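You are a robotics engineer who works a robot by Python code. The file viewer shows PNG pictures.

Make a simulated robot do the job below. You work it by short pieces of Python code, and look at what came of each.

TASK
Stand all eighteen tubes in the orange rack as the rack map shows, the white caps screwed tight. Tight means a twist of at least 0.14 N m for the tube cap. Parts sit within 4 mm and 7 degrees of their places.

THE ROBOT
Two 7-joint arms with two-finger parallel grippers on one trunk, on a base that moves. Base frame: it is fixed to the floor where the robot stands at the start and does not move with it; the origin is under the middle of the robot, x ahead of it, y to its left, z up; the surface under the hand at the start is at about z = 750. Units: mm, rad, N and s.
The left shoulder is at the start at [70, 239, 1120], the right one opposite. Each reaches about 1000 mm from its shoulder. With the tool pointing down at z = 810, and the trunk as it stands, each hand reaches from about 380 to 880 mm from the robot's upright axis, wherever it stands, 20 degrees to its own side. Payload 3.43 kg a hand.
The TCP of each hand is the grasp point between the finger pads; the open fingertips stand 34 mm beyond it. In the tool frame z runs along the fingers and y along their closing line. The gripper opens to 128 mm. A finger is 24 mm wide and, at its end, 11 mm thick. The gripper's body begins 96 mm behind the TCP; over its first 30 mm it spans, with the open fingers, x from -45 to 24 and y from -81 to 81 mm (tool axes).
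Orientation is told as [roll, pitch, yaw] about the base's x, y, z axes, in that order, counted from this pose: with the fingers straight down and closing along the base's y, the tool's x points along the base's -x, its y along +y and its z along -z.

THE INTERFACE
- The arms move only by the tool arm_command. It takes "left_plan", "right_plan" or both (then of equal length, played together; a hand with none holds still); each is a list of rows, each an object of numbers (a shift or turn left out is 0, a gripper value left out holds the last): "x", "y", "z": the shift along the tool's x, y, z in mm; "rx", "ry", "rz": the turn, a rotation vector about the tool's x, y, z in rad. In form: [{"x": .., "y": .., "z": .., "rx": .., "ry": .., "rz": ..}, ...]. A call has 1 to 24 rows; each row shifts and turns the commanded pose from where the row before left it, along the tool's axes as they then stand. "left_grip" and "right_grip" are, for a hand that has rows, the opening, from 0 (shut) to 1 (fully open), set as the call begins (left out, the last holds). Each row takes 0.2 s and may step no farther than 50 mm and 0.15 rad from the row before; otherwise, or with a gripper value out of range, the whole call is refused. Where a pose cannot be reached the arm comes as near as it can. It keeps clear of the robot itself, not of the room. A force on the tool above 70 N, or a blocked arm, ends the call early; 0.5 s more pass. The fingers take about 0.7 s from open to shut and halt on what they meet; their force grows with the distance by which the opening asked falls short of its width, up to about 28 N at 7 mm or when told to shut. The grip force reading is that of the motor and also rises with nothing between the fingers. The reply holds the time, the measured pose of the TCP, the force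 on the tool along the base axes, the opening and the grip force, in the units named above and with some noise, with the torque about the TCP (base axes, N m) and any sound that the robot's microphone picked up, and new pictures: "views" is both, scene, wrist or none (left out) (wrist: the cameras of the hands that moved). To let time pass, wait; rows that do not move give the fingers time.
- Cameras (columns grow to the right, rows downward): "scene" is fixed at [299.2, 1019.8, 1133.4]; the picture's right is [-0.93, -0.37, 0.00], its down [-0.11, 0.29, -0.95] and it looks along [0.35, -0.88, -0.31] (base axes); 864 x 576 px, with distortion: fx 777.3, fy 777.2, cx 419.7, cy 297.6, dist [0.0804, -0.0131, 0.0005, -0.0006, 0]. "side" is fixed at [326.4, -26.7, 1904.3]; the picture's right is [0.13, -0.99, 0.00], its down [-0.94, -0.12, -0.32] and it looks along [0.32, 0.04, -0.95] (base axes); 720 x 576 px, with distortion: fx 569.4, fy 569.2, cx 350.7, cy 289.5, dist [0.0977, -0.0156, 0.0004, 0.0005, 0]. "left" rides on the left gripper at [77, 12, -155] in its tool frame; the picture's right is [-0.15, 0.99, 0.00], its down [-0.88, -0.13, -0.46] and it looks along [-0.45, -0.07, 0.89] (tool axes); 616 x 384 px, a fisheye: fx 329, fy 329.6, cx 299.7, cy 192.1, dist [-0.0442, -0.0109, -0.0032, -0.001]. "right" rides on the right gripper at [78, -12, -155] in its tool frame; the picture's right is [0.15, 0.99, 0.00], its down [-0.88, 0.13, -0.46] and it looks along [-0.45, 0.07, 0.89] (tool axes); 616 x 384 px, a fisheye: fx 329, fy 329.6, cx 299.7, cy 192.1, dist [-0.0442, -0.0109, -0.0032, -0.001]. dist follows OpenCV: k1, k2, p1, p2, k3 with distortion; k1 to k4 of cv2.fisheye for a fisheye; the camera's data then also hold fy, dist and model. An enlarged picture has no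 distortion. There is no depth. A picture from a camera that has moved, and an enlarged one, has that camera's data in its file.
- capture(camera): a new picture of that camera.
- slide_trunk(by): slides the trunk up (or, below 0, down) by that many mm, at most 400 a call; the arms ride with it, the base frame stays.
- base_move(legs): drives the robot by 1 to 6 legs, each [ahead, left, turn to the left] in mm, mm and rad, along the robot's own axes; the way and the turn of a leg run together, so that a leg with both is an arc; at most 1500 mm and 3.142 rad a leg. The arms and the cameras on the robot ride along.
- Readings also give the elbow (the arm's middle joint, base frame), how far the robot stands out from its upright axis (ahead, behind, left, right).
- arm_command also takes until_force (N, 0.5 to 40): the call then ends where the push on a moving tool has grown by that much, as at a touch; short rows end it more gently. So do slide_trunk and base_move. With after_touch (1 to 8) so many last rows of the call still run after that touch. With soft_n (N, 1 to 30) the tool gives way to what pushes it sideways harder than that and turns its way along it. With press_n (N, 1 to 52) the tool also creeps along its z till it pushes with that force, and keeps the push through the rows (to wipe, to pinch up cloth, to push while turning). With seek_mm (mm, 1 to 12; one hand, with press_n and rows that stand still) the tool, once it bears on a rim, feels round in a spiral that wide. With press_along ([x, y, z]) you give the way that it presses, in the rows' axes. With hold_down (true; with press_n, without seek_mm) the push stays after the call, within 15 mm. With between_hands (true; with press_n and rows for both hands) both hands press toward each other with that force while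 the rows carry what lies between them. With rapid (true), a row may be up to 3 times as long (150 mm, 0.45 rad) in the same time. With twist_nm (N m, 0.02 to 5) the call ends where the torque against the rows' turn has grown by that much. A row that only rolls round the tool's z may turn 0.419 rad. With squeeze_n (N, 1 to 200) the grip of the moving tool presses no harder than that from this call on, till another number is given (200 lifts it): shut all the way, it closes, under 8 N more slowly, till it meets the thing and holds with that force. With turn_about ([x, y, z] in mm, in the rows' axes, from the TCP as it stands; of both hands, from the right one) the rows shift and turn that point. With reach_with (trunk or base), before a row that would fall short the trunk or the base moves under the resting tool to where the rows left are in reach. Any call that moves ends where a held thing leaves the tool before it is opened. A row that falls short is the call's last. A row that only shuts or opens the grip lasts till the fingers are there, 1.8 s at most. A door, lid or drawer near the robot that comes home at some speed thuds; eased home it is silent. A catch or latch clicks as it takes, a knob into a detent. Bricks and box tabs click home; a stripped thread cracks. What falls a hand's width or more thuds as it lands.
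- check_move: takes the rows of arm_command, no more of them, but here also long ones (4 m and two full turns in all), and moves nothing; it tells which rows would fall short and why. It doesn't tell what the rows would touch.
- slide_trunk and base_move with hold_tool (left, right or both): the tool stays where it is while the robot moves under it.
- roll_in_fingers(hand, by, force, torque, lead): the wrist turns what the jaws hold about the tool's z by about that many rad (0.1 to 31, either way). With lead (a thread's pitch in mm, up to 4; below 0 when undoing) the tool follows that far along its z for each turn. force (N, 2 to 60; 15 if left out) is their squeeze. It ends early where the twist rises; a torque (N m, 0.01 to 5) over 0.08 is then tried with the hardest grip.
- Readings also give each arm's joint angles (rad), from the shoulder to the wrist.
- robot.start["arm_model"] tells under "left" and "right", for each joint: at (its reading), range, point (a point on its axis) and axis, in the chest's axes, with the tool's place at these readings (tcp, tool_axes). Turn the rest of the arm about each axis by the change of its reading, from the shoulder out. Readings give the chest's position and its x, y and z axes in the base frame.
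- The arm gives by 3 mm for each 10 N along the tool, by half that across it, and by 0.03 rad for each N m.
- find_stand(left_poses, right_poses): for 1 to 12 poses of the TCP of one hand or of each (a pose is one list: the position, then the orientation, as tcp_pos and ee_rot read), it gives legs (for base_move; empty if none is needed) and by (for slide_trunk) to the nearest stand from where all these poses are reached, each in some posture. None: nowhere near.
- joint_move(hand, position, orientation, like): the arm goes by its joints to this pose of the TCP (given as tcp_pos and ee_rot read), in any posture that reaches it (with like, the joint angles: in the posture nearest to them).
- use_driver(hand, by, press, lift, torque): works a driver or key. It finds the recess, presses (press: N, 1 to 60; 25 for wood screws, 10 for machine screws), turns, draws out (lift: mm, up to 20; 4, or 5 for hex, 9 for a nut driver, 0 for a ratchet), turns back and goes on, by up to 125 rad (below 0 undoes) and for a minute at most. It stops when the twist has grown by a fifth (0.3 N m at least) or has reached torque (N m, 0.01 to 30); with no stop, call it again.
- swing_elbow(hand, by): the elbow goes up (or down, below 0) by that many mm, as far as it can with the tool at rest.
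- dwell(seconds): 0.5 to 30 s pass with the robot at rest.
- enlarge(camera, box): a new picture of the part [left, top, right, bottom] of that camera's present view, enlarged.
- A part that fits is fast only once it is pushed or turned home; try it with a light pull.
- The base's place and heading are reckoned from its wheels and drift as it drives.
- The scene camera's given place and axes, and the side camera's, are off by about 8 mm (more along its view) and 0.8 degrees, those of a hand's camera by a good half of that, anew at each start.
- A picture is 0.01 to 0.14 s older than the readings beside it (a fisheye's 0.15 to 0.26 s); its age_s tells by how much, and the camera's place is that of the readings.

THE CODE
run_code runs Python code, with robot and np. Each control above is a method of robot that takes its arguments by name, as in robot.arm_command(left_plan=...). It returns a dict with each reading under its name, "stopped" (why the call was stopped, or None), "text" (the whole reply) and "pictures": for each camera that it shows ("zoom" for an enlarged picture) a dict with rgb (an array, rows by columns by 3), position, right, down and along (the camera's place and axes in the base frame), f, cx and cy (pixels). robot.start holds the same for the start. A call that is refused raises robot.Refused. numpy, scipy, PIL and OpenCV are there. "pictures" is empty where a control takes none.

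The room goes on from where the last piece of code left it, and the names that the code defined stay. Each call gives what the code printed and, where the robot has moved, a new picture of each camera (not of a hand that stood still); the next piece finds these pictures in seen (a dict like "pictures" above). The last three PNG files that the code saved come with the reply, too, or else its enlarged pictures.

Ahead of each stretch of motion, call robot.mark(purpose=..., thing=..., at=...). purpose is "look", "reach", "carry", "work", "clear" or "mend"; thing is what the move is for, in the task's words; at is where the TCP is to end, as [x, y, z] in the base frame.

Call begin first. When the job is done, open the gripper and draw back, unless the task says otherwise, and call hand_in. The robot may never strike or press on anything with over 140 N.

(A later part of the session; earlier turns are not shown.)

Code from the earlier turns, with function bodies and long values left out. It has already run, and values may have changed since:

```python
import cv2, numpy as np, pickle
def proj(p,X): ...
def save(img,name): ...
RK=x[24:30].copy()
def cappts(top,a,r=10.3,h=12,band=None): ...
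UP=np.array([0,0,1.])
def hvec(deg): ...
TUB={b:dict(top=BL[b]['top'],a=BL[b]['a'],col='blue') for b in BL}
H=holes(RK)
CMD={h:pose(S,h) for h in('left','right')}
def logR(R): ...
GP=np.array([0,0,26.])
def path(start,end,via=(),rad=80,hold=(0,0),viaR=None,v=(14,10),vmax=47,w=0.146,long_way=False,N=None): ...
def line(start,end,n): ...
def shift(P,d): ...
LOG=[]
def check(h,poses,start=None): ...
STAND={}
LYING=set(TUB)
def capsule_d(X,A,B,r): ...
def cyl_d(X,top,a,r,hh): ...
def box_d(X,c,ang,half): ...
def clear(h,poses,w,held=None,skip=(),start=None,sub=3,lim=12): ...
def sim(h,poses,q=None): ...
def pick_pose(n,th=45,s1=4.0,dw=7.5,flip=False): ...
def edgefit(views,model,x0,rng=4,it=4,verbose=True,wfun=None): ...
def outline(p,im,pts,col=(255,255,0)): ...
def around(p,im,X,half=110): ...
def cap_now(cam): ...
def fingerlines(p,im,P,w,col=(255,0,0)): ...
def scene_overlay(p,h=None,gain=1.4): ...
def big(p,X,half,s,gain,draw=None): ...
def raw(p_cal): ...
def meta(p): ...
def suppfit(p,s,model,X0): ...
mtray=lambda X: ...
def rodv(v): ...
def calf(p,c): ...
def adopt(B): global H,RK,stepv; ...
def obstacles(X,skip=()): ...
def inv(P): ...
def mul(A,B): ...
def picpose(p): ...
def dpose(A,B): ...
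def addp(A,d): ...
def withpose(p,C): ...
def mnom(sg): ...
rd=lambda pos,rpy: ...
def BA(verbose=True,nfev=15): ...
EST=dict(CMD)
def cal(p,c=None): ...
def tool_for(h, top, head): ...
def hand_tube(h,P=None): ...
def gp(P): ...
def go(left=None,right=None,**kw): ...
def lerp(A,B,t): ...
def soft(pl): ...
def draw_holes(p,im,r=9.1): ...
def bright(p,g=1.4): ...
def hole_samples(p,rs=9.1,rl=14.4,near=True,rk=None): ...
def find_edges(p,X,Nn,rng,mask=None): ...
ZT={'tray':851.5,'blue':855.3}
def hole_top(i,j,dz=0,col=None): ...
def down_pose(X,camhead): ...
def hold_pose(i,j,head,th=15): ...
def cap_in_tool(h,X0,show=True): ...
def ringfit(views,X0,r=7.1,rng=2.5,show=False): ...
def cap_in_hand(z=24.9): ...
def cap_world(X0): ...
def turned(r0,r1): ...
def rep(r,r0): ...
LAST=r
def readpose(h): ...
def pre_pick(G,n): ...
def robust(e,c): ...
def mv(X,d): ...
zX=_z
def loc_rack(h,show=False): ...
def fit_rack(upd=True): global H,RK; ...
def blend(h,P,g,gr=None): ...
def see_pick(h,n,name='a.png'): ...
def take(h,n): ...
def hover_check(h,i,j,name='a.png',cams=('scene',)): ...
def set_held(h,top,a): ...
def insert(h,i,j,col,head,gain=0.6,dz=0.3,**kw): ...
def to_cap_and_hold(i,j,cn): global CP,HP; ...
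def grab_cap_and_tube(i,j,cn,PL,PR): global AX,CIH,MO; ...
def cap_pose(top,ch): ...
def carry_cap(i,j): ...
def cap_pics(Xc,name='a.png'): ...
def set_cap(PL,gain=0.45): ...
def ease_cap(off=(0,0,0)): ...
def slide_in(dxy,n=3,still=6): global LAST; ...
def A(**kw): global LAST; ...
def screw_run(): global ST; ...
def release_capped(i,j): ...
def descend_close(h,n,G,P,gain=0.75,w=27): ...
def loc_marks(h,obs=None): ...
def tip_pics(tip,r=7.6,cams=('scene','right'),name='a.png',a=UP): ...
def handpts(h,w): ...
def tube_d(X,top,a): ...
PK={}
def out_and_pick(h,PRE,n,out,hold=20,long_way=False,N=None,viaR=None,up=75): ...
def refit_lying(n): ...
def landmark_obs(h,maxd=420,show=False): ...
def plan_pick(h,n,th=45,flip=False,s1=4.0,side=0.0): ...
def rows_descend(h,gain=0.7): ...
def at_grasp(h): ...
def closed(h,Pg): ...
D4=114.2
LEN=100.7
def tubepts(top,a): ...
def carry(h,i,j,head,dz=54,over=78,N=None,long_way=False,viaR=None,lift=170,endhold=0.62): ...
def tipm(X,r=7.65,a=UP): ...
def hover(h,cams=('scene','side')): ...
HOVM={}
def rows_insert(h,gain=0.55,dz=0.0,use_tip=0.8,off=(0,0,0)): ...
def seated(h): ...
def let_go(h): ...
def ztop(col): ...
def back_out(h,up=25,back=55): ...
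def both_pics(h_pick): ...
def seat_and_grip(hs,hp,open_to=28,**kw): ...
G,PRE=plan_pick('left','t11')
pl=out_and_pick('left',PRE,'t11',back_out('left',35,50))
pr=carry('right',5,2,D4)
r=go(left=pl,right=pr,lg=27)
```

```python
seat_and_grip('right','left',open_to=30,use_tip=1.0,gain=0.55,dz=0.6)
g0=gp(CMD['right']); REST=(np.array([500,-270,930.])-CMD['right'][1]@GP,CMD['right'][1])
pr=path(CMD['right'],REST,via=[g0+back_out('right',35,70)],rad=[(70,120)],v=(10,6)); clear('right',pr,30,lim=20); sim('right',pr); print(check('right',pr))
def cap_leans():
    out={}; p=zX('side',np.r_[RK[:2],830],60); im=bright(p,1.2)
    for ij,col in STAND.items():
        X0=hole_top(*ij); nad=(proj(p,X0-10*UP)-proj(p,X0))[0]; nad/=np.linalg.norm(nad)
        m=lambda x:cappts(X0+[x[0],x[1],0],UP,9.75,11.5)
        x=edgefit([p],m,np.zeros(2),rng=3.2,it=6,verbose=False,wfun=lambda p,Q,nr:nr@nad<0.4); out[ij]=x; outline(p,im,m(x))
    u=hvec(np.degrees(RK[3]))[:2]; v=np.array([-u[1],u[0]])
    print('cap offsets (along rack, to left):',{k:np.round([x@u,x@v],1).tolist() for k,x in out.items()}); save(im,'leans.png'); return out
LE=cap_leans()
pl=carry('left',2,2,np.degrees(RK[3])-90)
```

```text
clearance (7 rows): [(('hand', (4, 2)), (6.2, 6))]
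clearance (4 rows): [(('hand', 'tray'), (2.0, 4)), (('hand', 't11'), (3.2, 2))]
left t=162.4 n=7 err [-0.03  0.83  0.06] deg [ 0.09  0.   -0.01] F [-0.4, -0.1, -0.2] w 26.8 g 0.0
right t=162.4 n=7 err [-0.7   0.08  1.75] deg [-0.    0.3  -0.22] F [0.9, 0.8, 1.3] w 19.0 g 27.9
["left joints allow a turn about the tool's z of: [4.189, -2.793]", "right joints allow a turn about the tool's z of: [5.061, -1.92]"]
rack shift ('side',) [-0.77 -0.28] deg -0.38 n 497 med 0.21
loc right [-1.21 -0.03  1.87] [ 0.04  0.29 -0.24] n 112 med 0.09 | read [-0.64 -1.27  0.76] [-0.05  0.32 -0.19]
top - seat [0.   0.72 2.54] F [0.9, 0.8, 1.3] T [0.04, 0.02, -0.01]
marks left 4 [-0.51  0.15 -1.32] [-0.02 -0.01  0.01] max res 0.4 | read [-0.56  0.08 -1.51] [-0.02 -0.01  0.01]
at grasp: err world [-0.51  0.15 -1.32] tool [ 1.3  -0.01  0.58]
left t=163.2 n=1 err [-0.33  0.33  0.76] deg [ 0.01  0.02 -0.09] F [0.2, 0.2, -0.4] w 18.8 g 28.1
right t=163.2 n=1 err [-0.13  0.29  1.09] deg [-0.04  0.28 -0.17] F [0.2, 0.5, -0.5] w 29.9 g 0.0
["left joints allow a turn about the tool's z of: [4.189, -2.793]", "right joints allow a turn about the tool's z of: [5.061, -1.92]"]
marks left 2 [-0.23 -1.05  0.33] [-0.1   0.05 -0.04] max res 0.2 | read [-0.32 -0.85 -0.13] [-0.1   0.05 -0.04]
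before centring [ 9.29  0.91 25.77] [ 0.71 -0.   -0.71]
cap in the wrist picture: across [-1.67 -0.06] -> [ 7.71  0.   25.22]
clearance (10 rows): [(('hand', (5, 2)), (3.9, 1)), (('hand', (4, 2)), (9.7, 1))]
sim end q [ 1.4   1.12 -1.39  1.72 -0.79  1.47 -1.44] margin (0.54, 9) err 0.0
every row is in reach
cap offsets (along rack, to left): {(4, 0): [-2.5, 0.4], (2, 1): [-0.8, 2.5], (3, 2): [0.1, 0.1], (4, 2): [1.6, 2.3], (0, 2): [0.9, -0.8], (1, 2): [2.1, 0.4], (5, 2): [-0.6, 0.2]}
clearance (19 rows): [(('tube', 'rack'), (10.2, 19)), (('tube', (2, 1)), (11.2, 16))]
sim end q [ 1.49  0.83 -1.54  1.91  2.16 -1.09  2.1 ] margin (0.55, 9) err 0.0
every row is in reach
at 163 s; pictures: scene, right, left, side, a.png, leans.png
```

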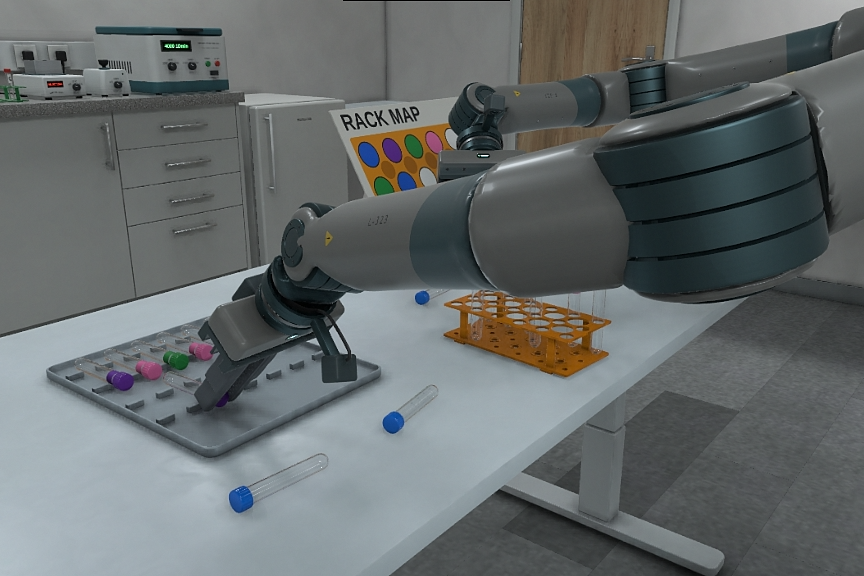

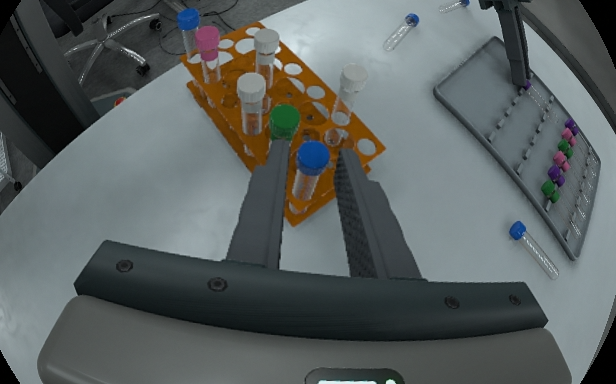

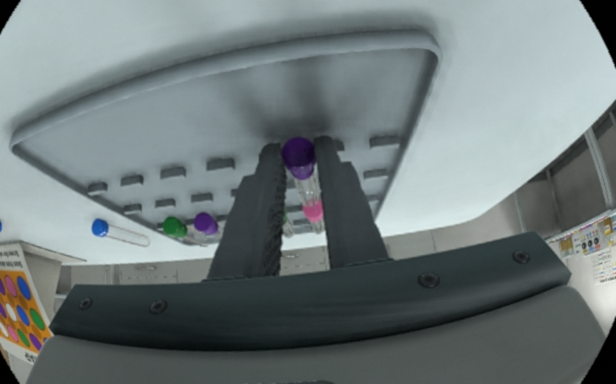

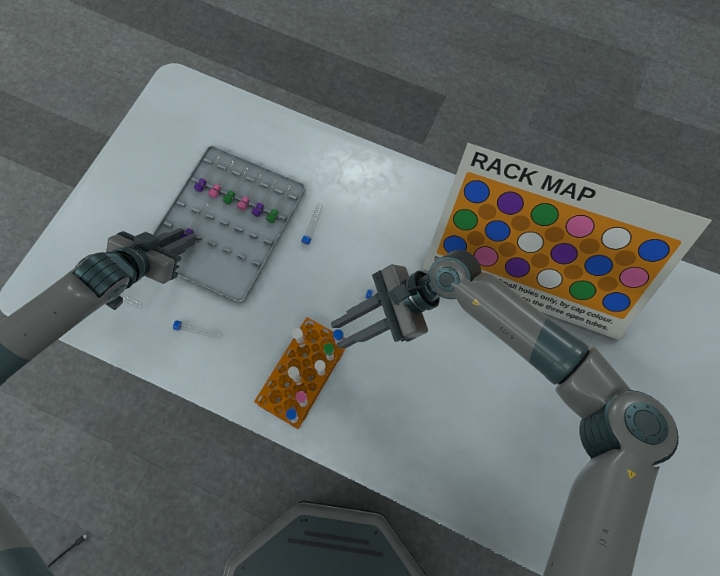

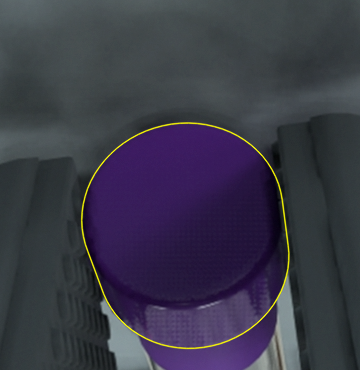

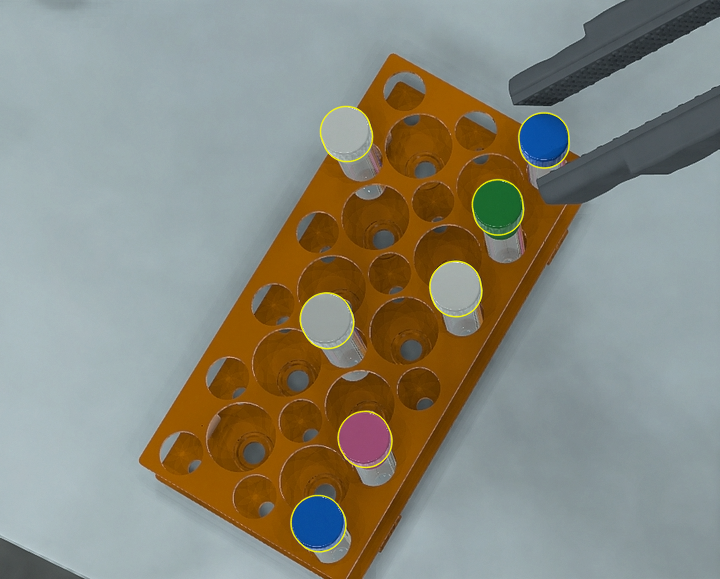

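```python
robot.mark(purpose='carry',thing='purple tube to its hole (left hand); right hand draws back',at=(pl[-1][0]-[0,0,54]).tolist())
r=go(left=pl,right=pr); print(r['right_joint angles'],r['left_joint angles'])
hover('left')
```

```text
left t=168.4 n=19 err [-2.1   3.02  0.52] deg [ 0.3   0.06 -0.11] F [0.2, 0.0, -0.6] w 18.8 g 27.6
right t=168.4 n=19 err [ 2.73 -0.45  0.21] deg [0.04 0.24 0.25] F [0.0, 0.1, -0.4] w 29.9 g 0.0
["left joints allow a turn about the tool's z of: [5.236, -1.396]", "right joints allow a turn about the tool's z of: [4.887, -1.745]"]
[1.372, 1.117, -1.346, 1.719, -0.803, 1.487, -1.436] [1.51, 0.843, -1.576, 1.929, 2.173, -1.073, 2.089]
rack shift ('side',) [-0.08 -0.13] deg 0.07 n 324 med 0.21
loc left [-2.02  1.09 -1.14] [ 0.24  0.09 -0.11] n 8 med 0.20 | read [-1.88  1.4  -1.33] [ 0.36  0.11 -0.11]
top - hole [-2.09  1.19] tip - hole: model [-2.24  1.58] seen [-2.18  1.09] in-hand shift [-0.43 -0.24]
at 168 s; pictures: scene, right, left, side, hov.png
```

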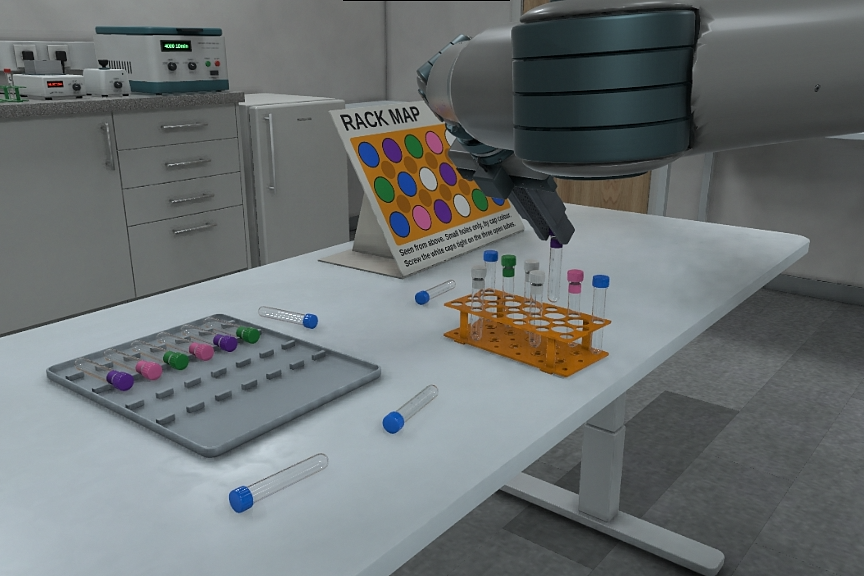

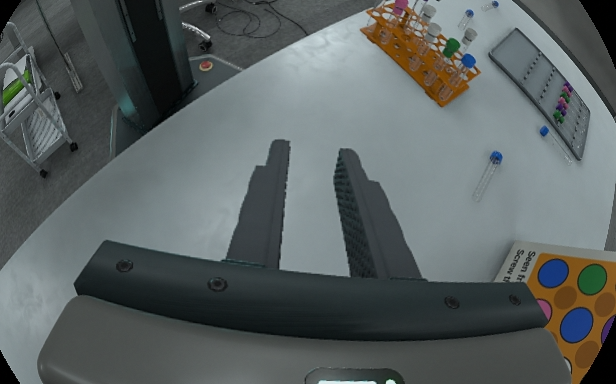

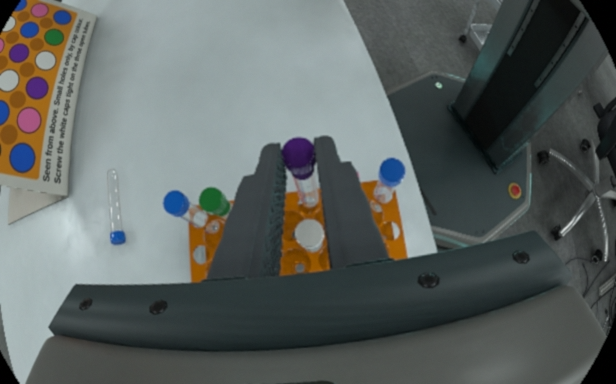

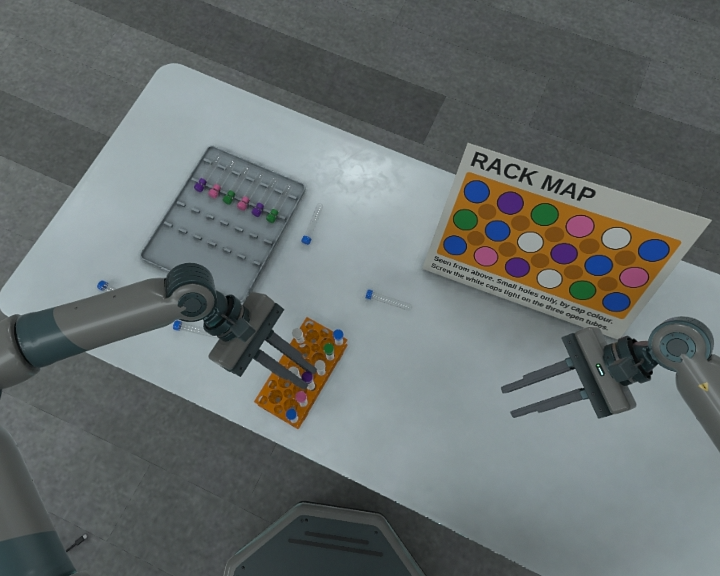

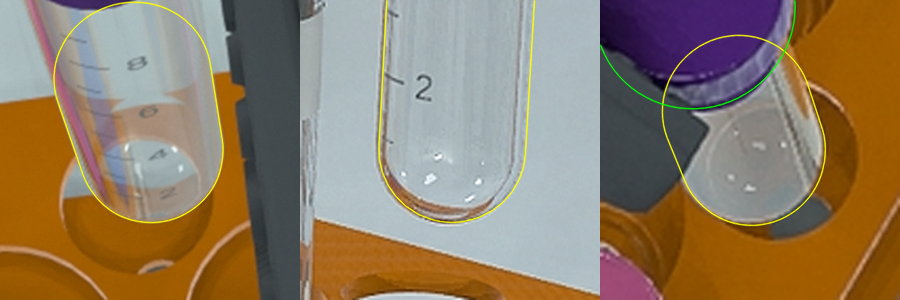

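```python
def rows_tight(h,topoff,gain=0.8,dz=0.0,use_tip=1.0):
    n,i,j,head=PK[h]; top,tip,tip2=HOVM[h]; set_held(h,top,top-(tip+use_tip*(tip2-tip))); blend(h,EST[h],gain,0.4)
    u=hvec(np.degrees(RK[3])); topw=np.r_[H[i,j,:2],ZT['tray']+dz]+topoff*u; ax=topw-(np.r_[H[i,j,:2],761.5]+0.15*topoff*u); ax/=np.linalg.norm(ax)
    T=tool_for(h,topw,head); Q=rodv(np.cross(UP,ax)); T=(topw+Q@(T[0]-topw),Q@T[1]); d=CMD[h][0][2]-T[0][2]
    zs=[d-4]+list(np.linspace(d-4,5,10)[1:])+[1.5,0]
    pl=[lerp(shift(CMD[h],[0,0,-4]),shift(T,zs[0]*ax),0.85)]+[shift(T,z*ax) for z in zs[1:]]
    clear(h,pl,19,lim=9,skip=('rack',)); return pl
def go_guard(h,pl,f=5.0):
    r=go(**{h:pl},until_force=f)
    if r['stopped']: EST[h]=CMD[h]=addp(pl[-1],np.r_[0,0,dpose(readpose(h),pl[-1])[2],0,0,0])
    return r
r=go_guard('left',rows_tight('left',1.0)); seated('left')
p=zX('side',hole_top(2,2),50); save(around(p,bright(p,1.3),hole_top(2,2),200),'a.png')
```

```text
clearance (12 rows): [(('hand', (2, 1)), (1.1, 12)), (('hand', (3, 2)), (2.3, 11)), (('hand', (1, 2)), (4.2, 12))]
left t=171.3 n=12 err [2.21 0.81 1.31] deg [-0.29  0.09  0.11] F [-0.5, -0.1, -0.4] w 18.8 g 28.0
["left joints allow a turn about the tool's z of: [5.236, -1.571]"]
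rack shift ('side',) [ 0.55 -0.42] deg 0.30 n 306 med 0.20
loc left [ 1.12 -0.41  0.14] [-0.21  0.1   0.1 ] n 29 med 0.21 | read [1.57 0.38 0.01] [-0.28  0.14  0.12]
top - seat [ 1.31 -0.4   0.23] F [-0.5, -0.1, -0.4] T [0.04, 0.03, 0.02]
at 171 s; pictures: scene, left, side, a.png
```

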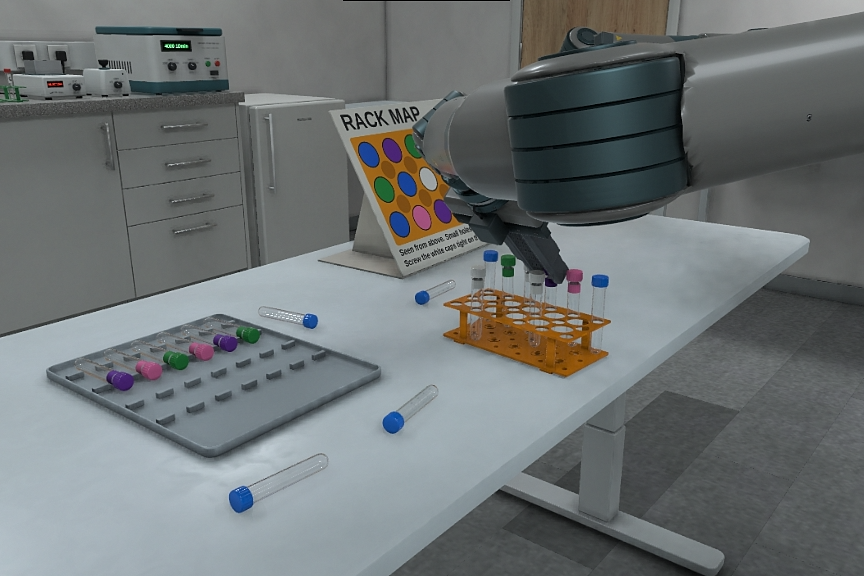

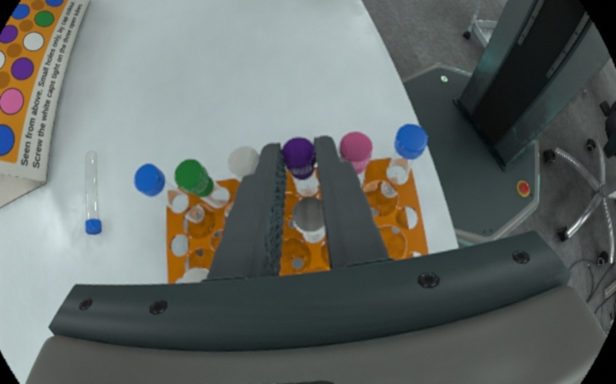

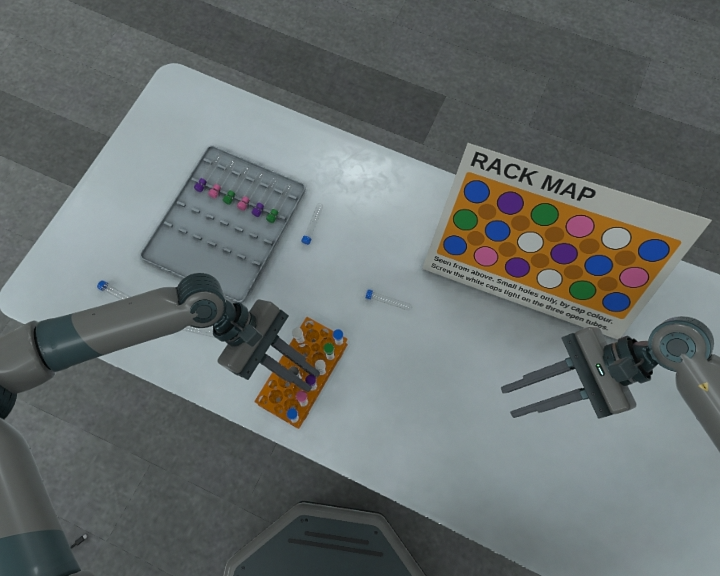

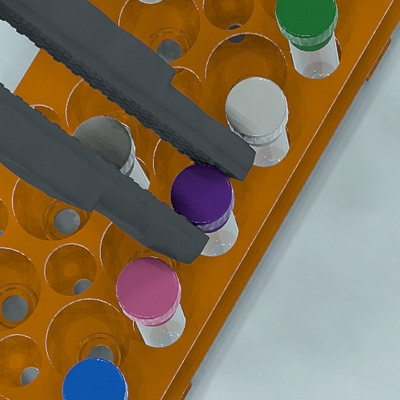

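```python
from PIL import Image
p=robot.capture(camera='side')['pictures']['side']; Image.fromarray(p['rgb']).resize((1080,864)).save('s.png')
p=robot.capture(camera='scene')['pictures']['scene']; Image.fromarray(p['rgb']).save('s2.png')
p=robot.capture(camera='left')['pictures']['left']; Image.fromarray(p['rgb']).save('s3.png')
```

```text
at 171 s; pictures: s.png, s2.png, s3.png
```

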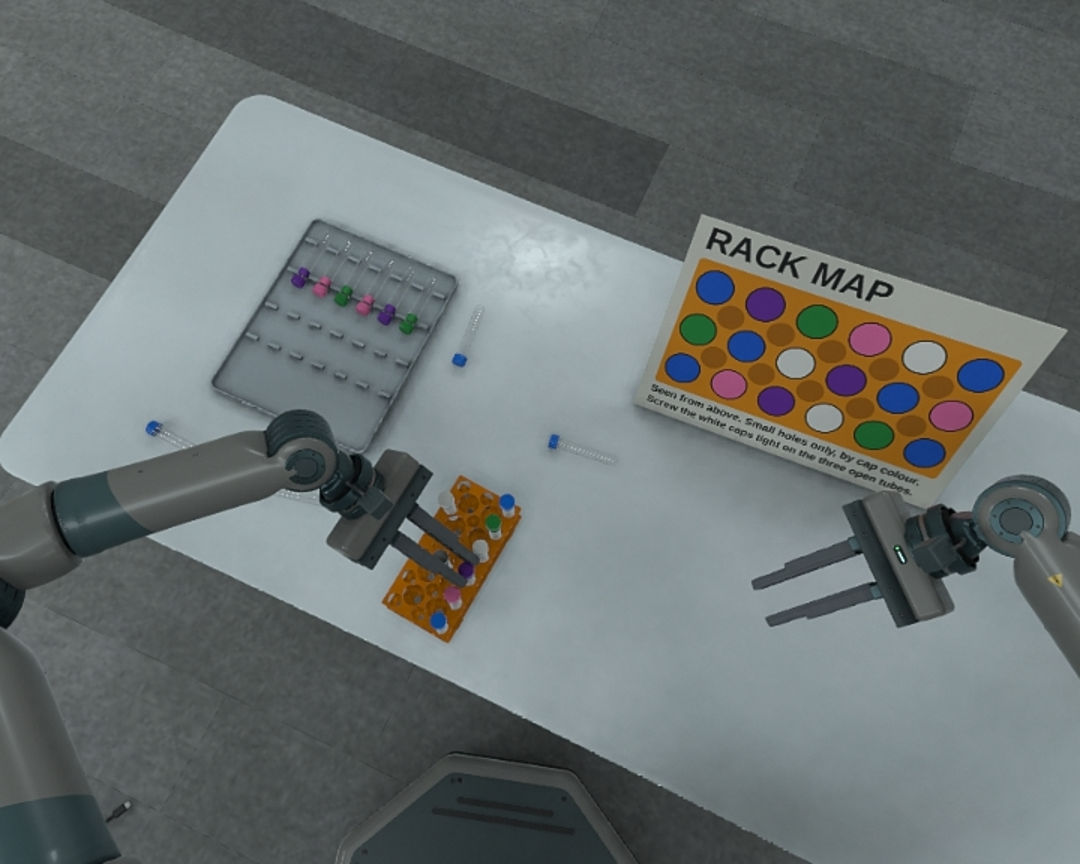

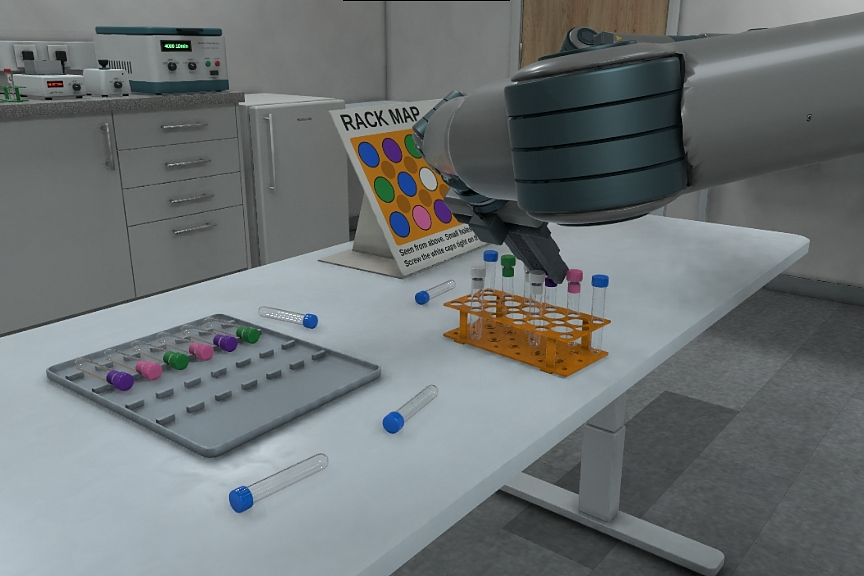

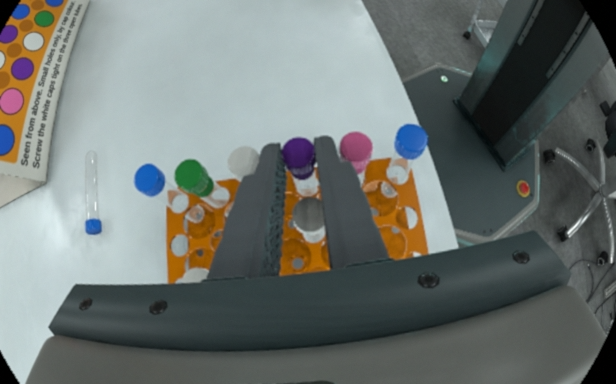

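```python
robot.mark(purpose='clear',thing='purple tube',at=CMD['left'][0].round(0).tolist())
r=go(left=[CMD['left']],lg=23.0); let_go('left')
print(LAST['left_gripper_width'],LAST['left_contact_force'])
p=zX('left',hole_top(2,2),55); save(bright(p,1.3),'a.png')
n='t05'
G,PRE=plan_pick('left',n,th=45,side=-0.5)
for out in (60*UP-15*CMD['left'][1][:,2], 55*UP-30*CMD['left'][1][:,2]):
    pl=out_and_pick('left',PRE,n,out,hold=30)
    clear('left',pl,23.0); sim('left',pl)
print(check('left',pl+[G]))
```

```text
left t=171.8 n=1 err [1.67 0.83 1.47] deg [0.26 0.35 0.04] F [0.1, 1.0, 0.4] w 22.7 g 0.1
["left joints allow a turn about the tool's z of: [5.236, -1.571]"]
22.7 [0.1, 1.0, 0.4]
clearance (19 rows): [(('hand', (3, 2)), (0.9, 1)), (('hand', (2, 2)), (1.1, 1)), (('hand', (1, 2)), (1.7, 1)), (('hand', (2, 1)), (5.0, 1)), (('hand', 't05'), (11.7, 19))]
sim end q [ 1.42  0.69 -1.7   1.45  0.96 -0.69  0.77] margin (0.62, 0) err 0.0
clearance (19 rows): [(('hand', (3, 2)), (0.9, 1)), (('hand', (2, 2)), (1.1, 1)), (('hand', (1, 2)), (1.7, 1)), (('hand', (2, 1)), (4.5, 1)), (('hand', 't05'), (11.7, 19))]
sim end q [ 1.42  0.7  -1.7   1.45  0.96 -0.7   0.77] margin (0.63, 0) err 0.0
every row is in reach
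at 172 s; pictures: scene, left, side, a.png
```

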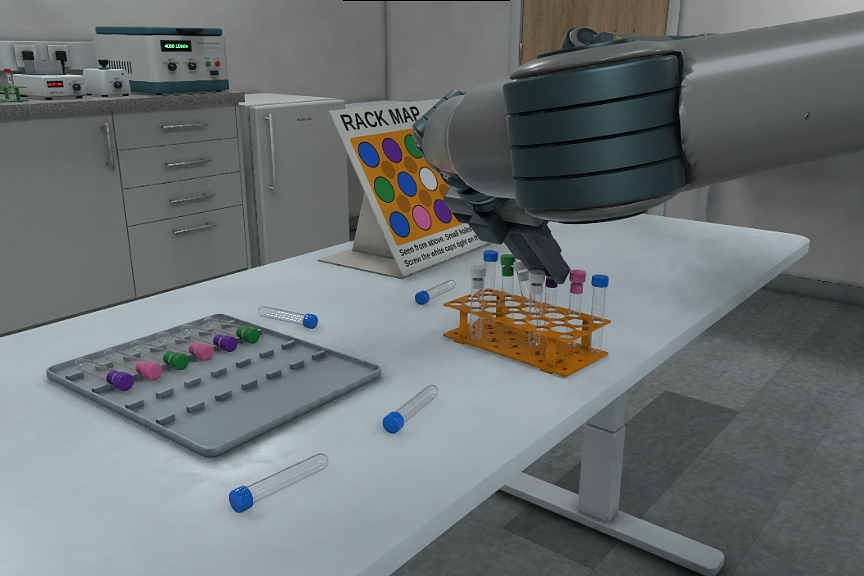

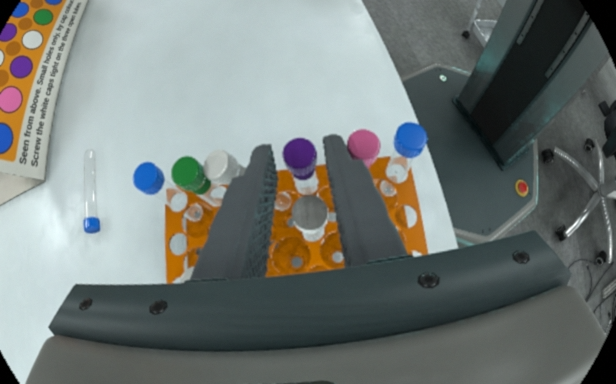

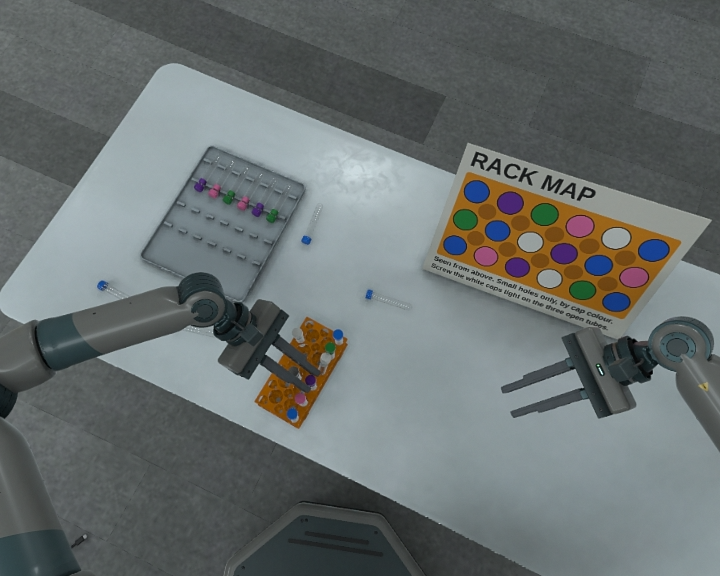

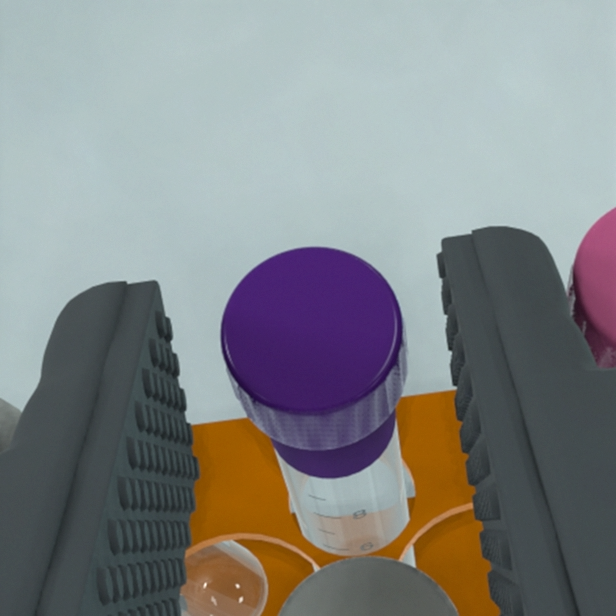

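```python
r=robot.dwell(seconds=0.6); print(r['text'][:900])
p=zX('left',hole_top(2,2),110); save(bright(p,1.3),'a.png')
p=zX('scene',hole_top(2,2)-20*UP,70); save(bright(p,1.3),'b.png')
print(fit_rack(upd=False))
cl=cap_leans()
```

```text
t: 172.4
left_tcp_pos: [510.6, 98.8, 868.7]
left_ee_rot: [0.027, 0.78, 1.211]
left_contact_force: [0.2, 1.2, 0.2]
left_mean force: [-0.27, 0.16, 0.06]
left_wrist_torque: [-0.03, 0.0, 0.0]
left_gripper_width: 22.7
left_grasp_force: 0.0
left_joint angles: [1.426, 0.822, -1.6, 1.888, 2.122, -1.035, 2.047]
left_elbow: [385.8, 529.7, 1075.9]
right_tcp_pos: [510.7, -288.4, 947.2]
right_ee_rot: [0.013, 0.861, -1.124]
right_contact_force: [0.0, 0.3, 0.3]
right_mean force: [0.31, 0.19, -0.1]
right_wrist_torque: [-0.04, 0.03, 0.01]
right_gripper_width: 29.9
right_grasp_force: 0.1
right_joint angles: [1.372, 1.117, -1.346, 1.719, -0.803, 1.487, -1.436]
right_elbow: [281.6, -610.2, 1086.1]
trunk travel left (down, up): [-603.0, 337.0]
robot x, y, heading: [-0.4, 0.9, -0.002]
stands out: [646.0, 299.0, 603.0, 688.0]
chest position: [4.9, -1.0, 1122.0]
chest axes: [[1.0, 0.0, -0.0039], [0.0, 1.0, 0.00
rack shift ('side',) [-0.03 -0.14] deg 0.09 n 297 med 0.22
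[ 0.07 -0.05  0.  ]
cap offsets (along rack, to left): {(4, 0): [-2.2, 1.0], (2, 1): [-0.5, 2.3], (3, 2): [0.2, -3.8], (4, 2): [3.7, 0.3], (0, 2): [1.6, -1.3], (1, 2): [-2.2, 0.5], (5, 2): [-1.7, 0.2], (2, 2): [1.2, 0.9]}
at 172 s; pictures: scene, side, a.png, b.png, leans.png
```

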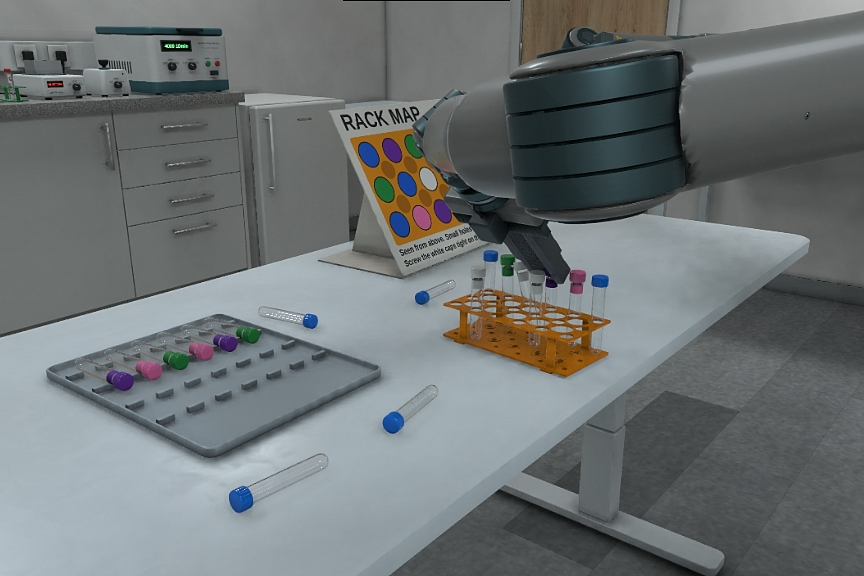

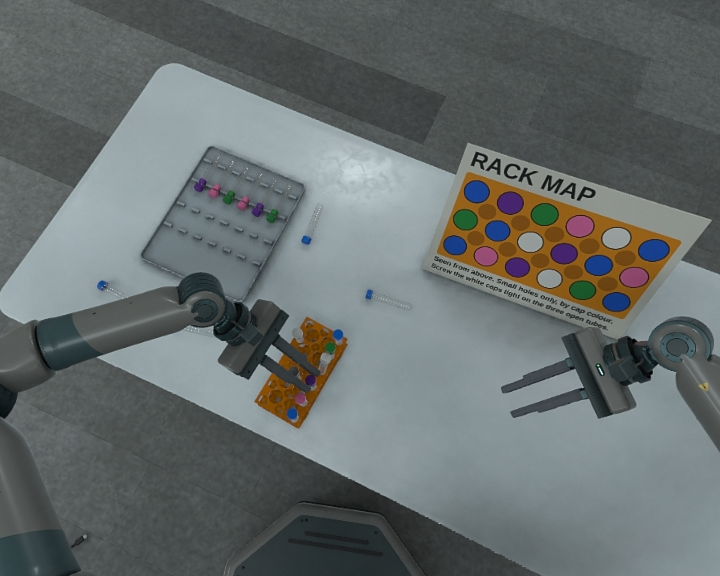

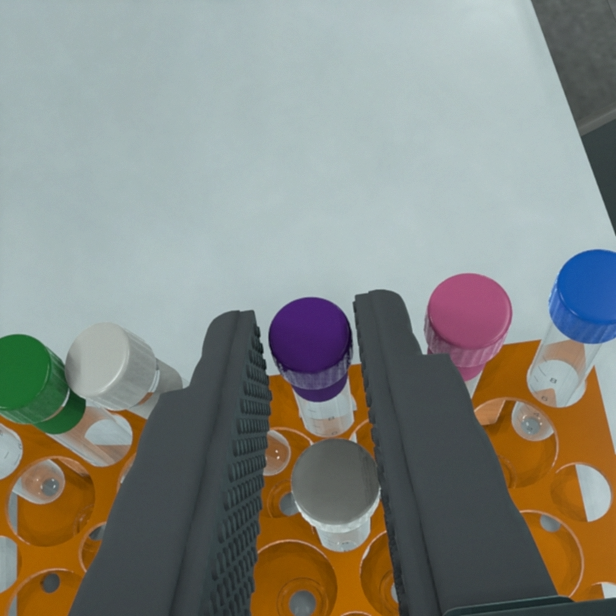

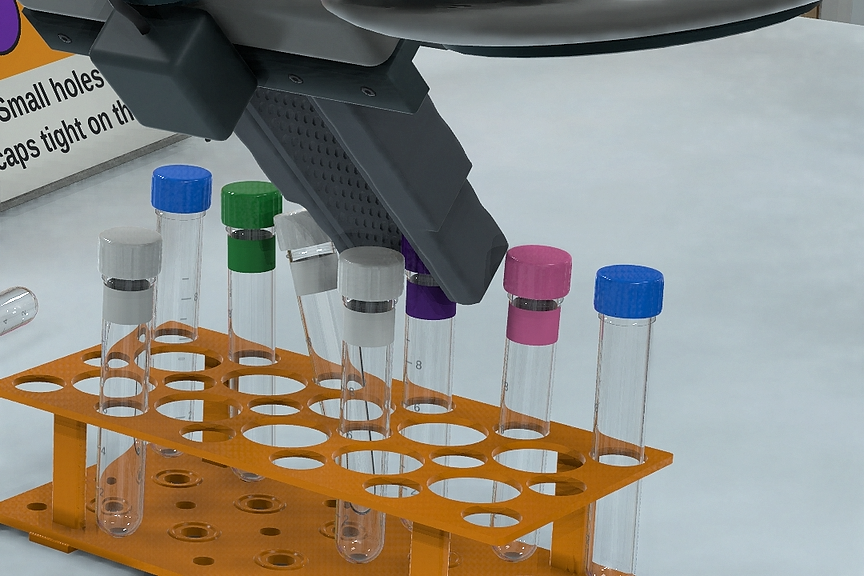

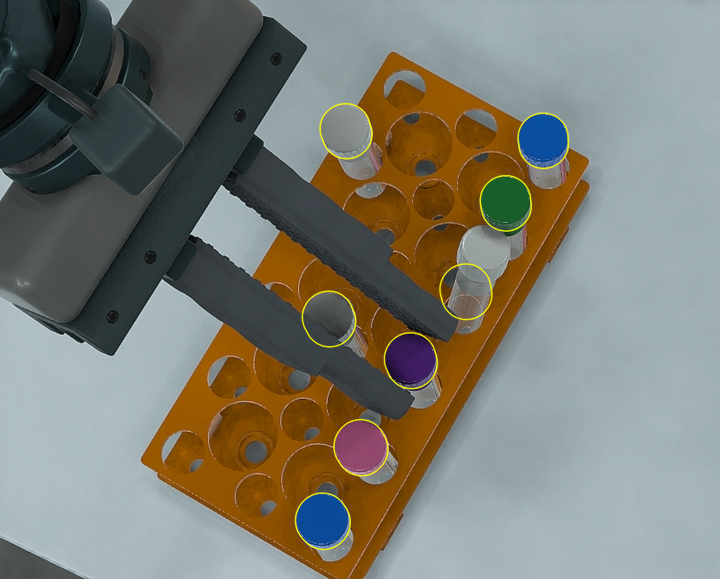

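```python
import re
prev=None
def fld(tx,k):
    m=re.search(r'^'+re.escape(k)+r': (.*)$',tx,re.M); return eval(m.group(1)) if m else None
for k,tx in enumerate(LOG):
    cur=(fld(tx,'t'),fld(tx,'left_gripper_width'),fld(tx,'right_gripper_width'),np.array(fld(tx,'left_tcp_pos')),np.array(fld(tx,'right_tcp_pos')))
    if prev is not None and (abs(cur[1]-prev[1])>0.6 or abs(cur[2]-prev[2])>0.6):
        print(k,'t %.1f dt %.1f'%(cur[0],cur[0]-prev[0]),'L %.1f->%.1f'%(prev[1],cur[1]),'R %.1f->%.1f'%(prev[2],cur[2]),'moved %.0f %.0f'%(np.linalg.norm(cur[3]-prev[3]),np.linalg.norm(cur[4]-prev[4])))
    prev=cur
print(LOG[-1])
print({k:v.get('age_s') for k,v in seen.items()})
```

```text
2 t 5.2 dt 0.6 L 26.2->14.8 R 128.1->128.1 moved 1 0
8 t 14.7 dt 0.5 L 14.7->31.6 R 128.1->128.1 moved 0 0
9 t 19.2 dt 4.5 L 31.6->31.6 R 128.1->33.6 moved 201 253
11 t 21.1 dt 0.6 L 31.6->18.7 R 33.6->14.5 moved 1 4
15 t 45.3 dt 17.0 L 18.7->26.7 R 14.5->14.5 moved 6 2
16 t 45.9 dt 0.6 L 26.7->26.7 R 14.5->34.4 moved 0 0
20 t 51.8 dt 0.6 L 26.7->14.5 R 34.4->34.4 moved 2 0
23 t 57.9 dt 0.5 L 14.4->30.4 R 34.4->34.4 moved 2 0
26 t 62.6 dt 0.6 L 30.4->18.7 R 34.4->14.5 moved 1 0
31 t 76.8 dt 0.8 L 18.9->28.1 R 14.4->14.4 moved 2 0
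33 t 79.4 dt 0.7 L 28.1->19.1 R 14.4->14.4 moved 0 0
36 t 84.4 dt 0.6 L 18.9->27.0 R 14.4->14.4 moved 0 0
37 t 85.0 dt 0.6 L 27.0->27.0 R 14.4->34.4 moved 1 0
41 t 91.9 dt 0.6 L 27.0->14.7 R 34.4->34.4 moved 0 0
44 t 99.1 dt 0.6 L 14.7->29.5 R 34.4->34.4 moved 1 0
47 t 104.9 dt 0.7 L 29.5->18.5 R 34.4->14.3 moved 1 0
51 t 117.7 dt 0.6 L 18.8->28.1 R 14.3->14.3 moved 1 1
53 t 121.2 dt 1.1 L 28.1->19.0 R 14.3->14.3 moved 1 0
59 t 129.4 dt 0.6 L 18.7->26.8 R 14.4->14.4 moved 1 1
60 t 130.2 dt 0.8 L 26.8->26.8 R 14.4->34.6 moved 0 1
61 t 135.4 dt 5.2 L 26.8->28.0 R 34.6->31.4 moved 348 297
63 t 137.1 dt 0.6 L 28.0->18.9 R 31.4->18.5 moved 0 2
66 t 144.2 dt 0.8 L 18.8->27.7 R 18.5->18.5 moved 0 0
69 t 150.9 dt 0.5 L 27.7->18.5 R 18.5->31.9 moved 1 2
72 t 156.9 dt 0.6 L 18.5->26.8 R 31.9->19.0 moved 0 1
75 t 163.2 dt 0.8 L 26.8->18.8 R 19.0->29.9 moved 1 0
78 t 171.8 dt 0.5 L 18.8->22.7 R 29.9->29.9 moved 0 0
t: 171.8
left_tcp_pos: [510.6, 98.9, 868.6]
left_ee_rot: [0.027, 0.78, 1.213]
left_contact_force: [0.1, 1.0, 0.4]
left_mean force: [-0.15, 0.04, 0.14]
left_wrist_torque: [-0.01, 0.01, -0.01]
left_gripper_width: 22.7
left_grasp_force: 0.1
left_joint angles: [1.426, 0.824, -1.6, 1.888, 2.122, -1.035, 2.047]
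left_elbow: [385.8, 529.7, 1075.9]
right_tcp_pos: [510.8, -288.5, 947.1]
right_ee_rot: [0.013, 0.861, -1.124]
right_contact_force: [-0.8, -0.1, 0.8]
right_mean force: [-0.05, -0.27, 0.2]
right_wrist_torque: [0.01, -0.02, 0.01]
right_gripper_width: 29.9
right_grasp_force: 0.1
right_joint angles: [1.372, 1.117, -1.346, 1.719, -0.803, 1.487, -1.436]
right_elbow: [281.6, -610.2, 1086.1]
left joints allow a turn about the tool's z of: [5.236, -1.571]
trunk travel left (down, up): [-603.0, 337.0]
robot x, y, heading: [-0.4, 0.9, -0.002]
stands out: [646.0, 299.0, 603.0, 688.0]
chest position: [4.9, -1.0, 1122.0]
chest axes: [[1.0, 0.0, -0.0039], [0.0, 1.0, 0.0006], [0.0039, -0.0006, 1.0]]
{'scene': 0.069, 'right': 0.23, 'left': 0.24, 'side': 0.041}
at 172 s; pictures: none, as the robot has not moved
```

```python
u=hvec(np.degrees(RK[3])); vL=np.cross(UP,u)
EST['left']=loc_rack('left')
hc=H[3,2].copy()
X0=hole_top(3,2)+15*u-1.5*UP
ps=[zX(c,X0,45) for c in ('side','scene','left')]
def mod(x):
    top=X0+x[0]*u+x[1]*vL+x[2]*UP; a=top-(hc+0.5*u); a/=np.linalg.norm(a); return top,a
ims=[]
for p in ps:
    im=bright(p,1.3); outline(p,im,cappts(*mod([0,0,0]),9.75,11.5)); c=proj(p,X0)[0].astype(int); ims.append(cv2.resize(im[max(0,c[1]-200):c[1]+200,max(0,c[0]-200):c[0]+200],(400,400)))
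save(np.hstack(ims),'a.png')
p=zX('scene',np.r_[H[3,2,:2],775],45); im=bright(p,1.3); q=proj(p,np.r_[H[3,2,:2],754])[0]; cv2.circle(im,tuple(q.astype(int)),4,(0,255,0),1); save(im,'b.png')
```

```text
loc left [ 0.88 -0.06  0.05] [0.19 0.24 0.13] n 20 med 0.11 | read [ 1.08 -0.21  0.05] [0.27 0.34 0.16]
at 172 s; pictures: a.png, b.png
```

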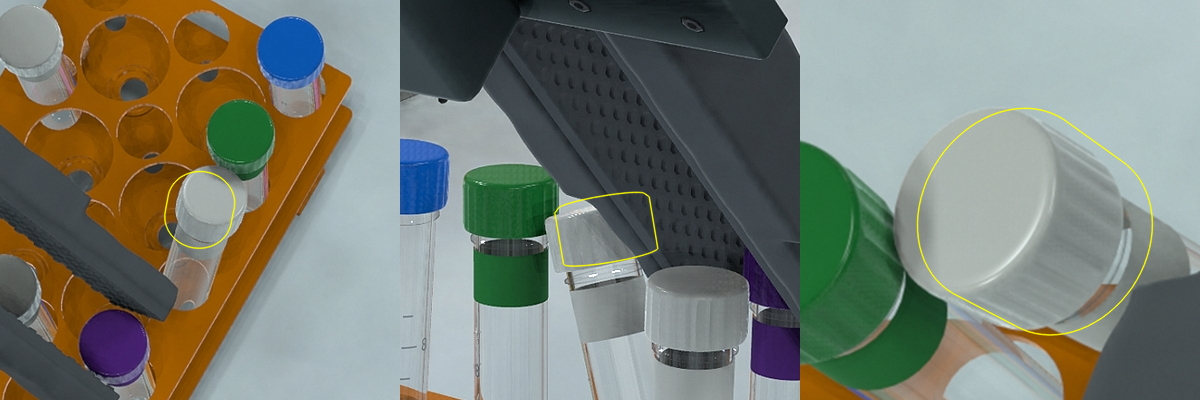

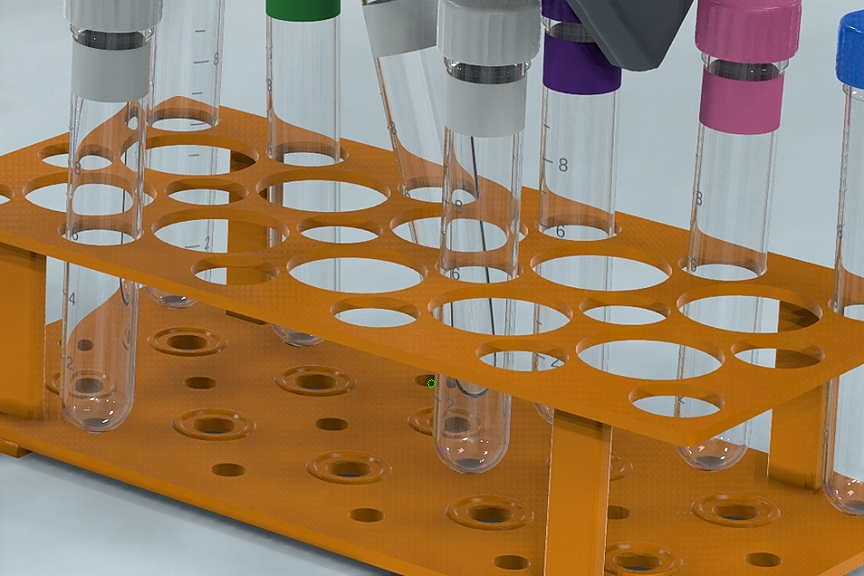

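```python
def mod(x):
    top=X0+x[0]*u+x[1]*vL+x[2]*UP; a=top-(hc+1.0*u); a/=np.linalg.norm(a); return top,a
def wf(p,Q,nr):
    top,a=mod([2.5,-1,0]); dn=(proj(p,top-10*a)-proj(p,top))[0]; dn/=np.linalg.norm(dn)
    w=(nr@dn<0.4)
    if p is ps[1]: w=(nr[:,0]<-0.7)|((nr@dn>0.8)&(Q[:,0]<proj(p,top)[0,0]))
    return w
x=edgefit(ps,lambda x:cappts(*mod(x),9.75,11.5),np.array([2.5,-1.5,-0.5]),rng=2,it=5,wfun=wf)
wt,wa=mod(x); print(wt,wa,'lean',np.degrees(np.arccos(wa[2])),'foot',(wt-(LEN-7.65)*wa-H[3,2])@np.array([u,vL,UP]).T)
ims=[]
for p in ps:
    im=bright(p,1.3); outline(p,im,cappts(wt,wa,9.75,11.5)); c=proj(p,X0)[0].astype(int); ims.append(cv2.resize(im[max(0,c[1]-200):c[1]+200,max(0,c[0]-200):c[0]+200],(400,400)))
save(np.hstack(ims),'a.png')
# grip pose: tool z along -wa, y across the rack, x toward heading rack+180
z=-wa; xx=-u-z*(z@-u); xx/=np.linalg.norm(xx); Rg=np.column_stack([xx,np.cross(z,xx),z])
Gw=(wt-Rg@np.array([1.5,0,21.5]),Rg); PREw=shift(Gw,24*wa)
TUB['w32']={'top':wt,'a':wa,'col':'white'}; STAND.pop((3,2)); LYING.add('w32')
g0=gp(CMD['left'])
pl=soft(path(CMD['left'],PREw,via=[g0+48*UP,gp(PREw)+22*wa],rad=[(24,10),(10,14)],hold=(26,8),v=(8,3)))
clear('left',pl,23); sim('left',pl); print(check('left',pl+[Gw]))
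clear('left',line(PREw,Gw,3),30,start=PREw)
for P in pl: print((gp(P)-H[2,2])@np.array([u,vL,UP]).T, np.degrees(np.linalg.norm(logR(CMD['left'][1].T@P[1]))))
```

```text
fit [ 3.99 -1.91 -2.74] med res 0.01
[548.55  55.23 850.36] [ 0.29 -0.15  0.95] lean 18.809301347584242 foot [-10.84   1.25 -34.95]
clearance (15 rows): [(('hand', (2, 2)), (1.1, 1)), (('hand', (1, 2)), (1.7, 1)), (('hand', (4, 2)), (2.7, 15)), (('hand', (2, 1)), (5.1, 1)), (('hand', 'w32'), (11.6, 15))]
sim end q [ 1.7   0.25 -1.77  1.52  1.93 -1.65  0.86] margin (0.31, 11) err 0.0
every row is in reach
clearance (3 rows): [(('hand', (4, 2)), (3.0, 3)), (('hand', 'w32'), (5.0, 2))]
[ 0.44  5.05 67.24] 1.2494603301375936e-14
[ 0.9   4.99 84.61] 4.970857354506491
[ 3.04  4.73 93.47] 12.936609727558755
[ 8.66  4.03 98.35] 20.902362100611015
[15.74  3.16 97.75] 28.868114473663283
[22.46  2.33 97.  ] 36.833866846715566
[29.    1.52 96.27] 44.79961921976781
[35.5   0.72 95.55] 52.765371592820074
[42.12 -0.1  94.81] 60.731123965872364
[48.99 -0.95 94.05] 68.69687633892461
[56.35 -1.86 93.23] 76.66262871197688
[63.77 -2.79 90.14] 84.62838108502915
[63.94 -2.87 80.02] 92.59413345808142
[61.55 -2.62 72.89] 93.29523182677887
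[60.95 -2.55 71.1 ] 93.47050641895326
at 172 s; pictures: scene, side, a.png
```

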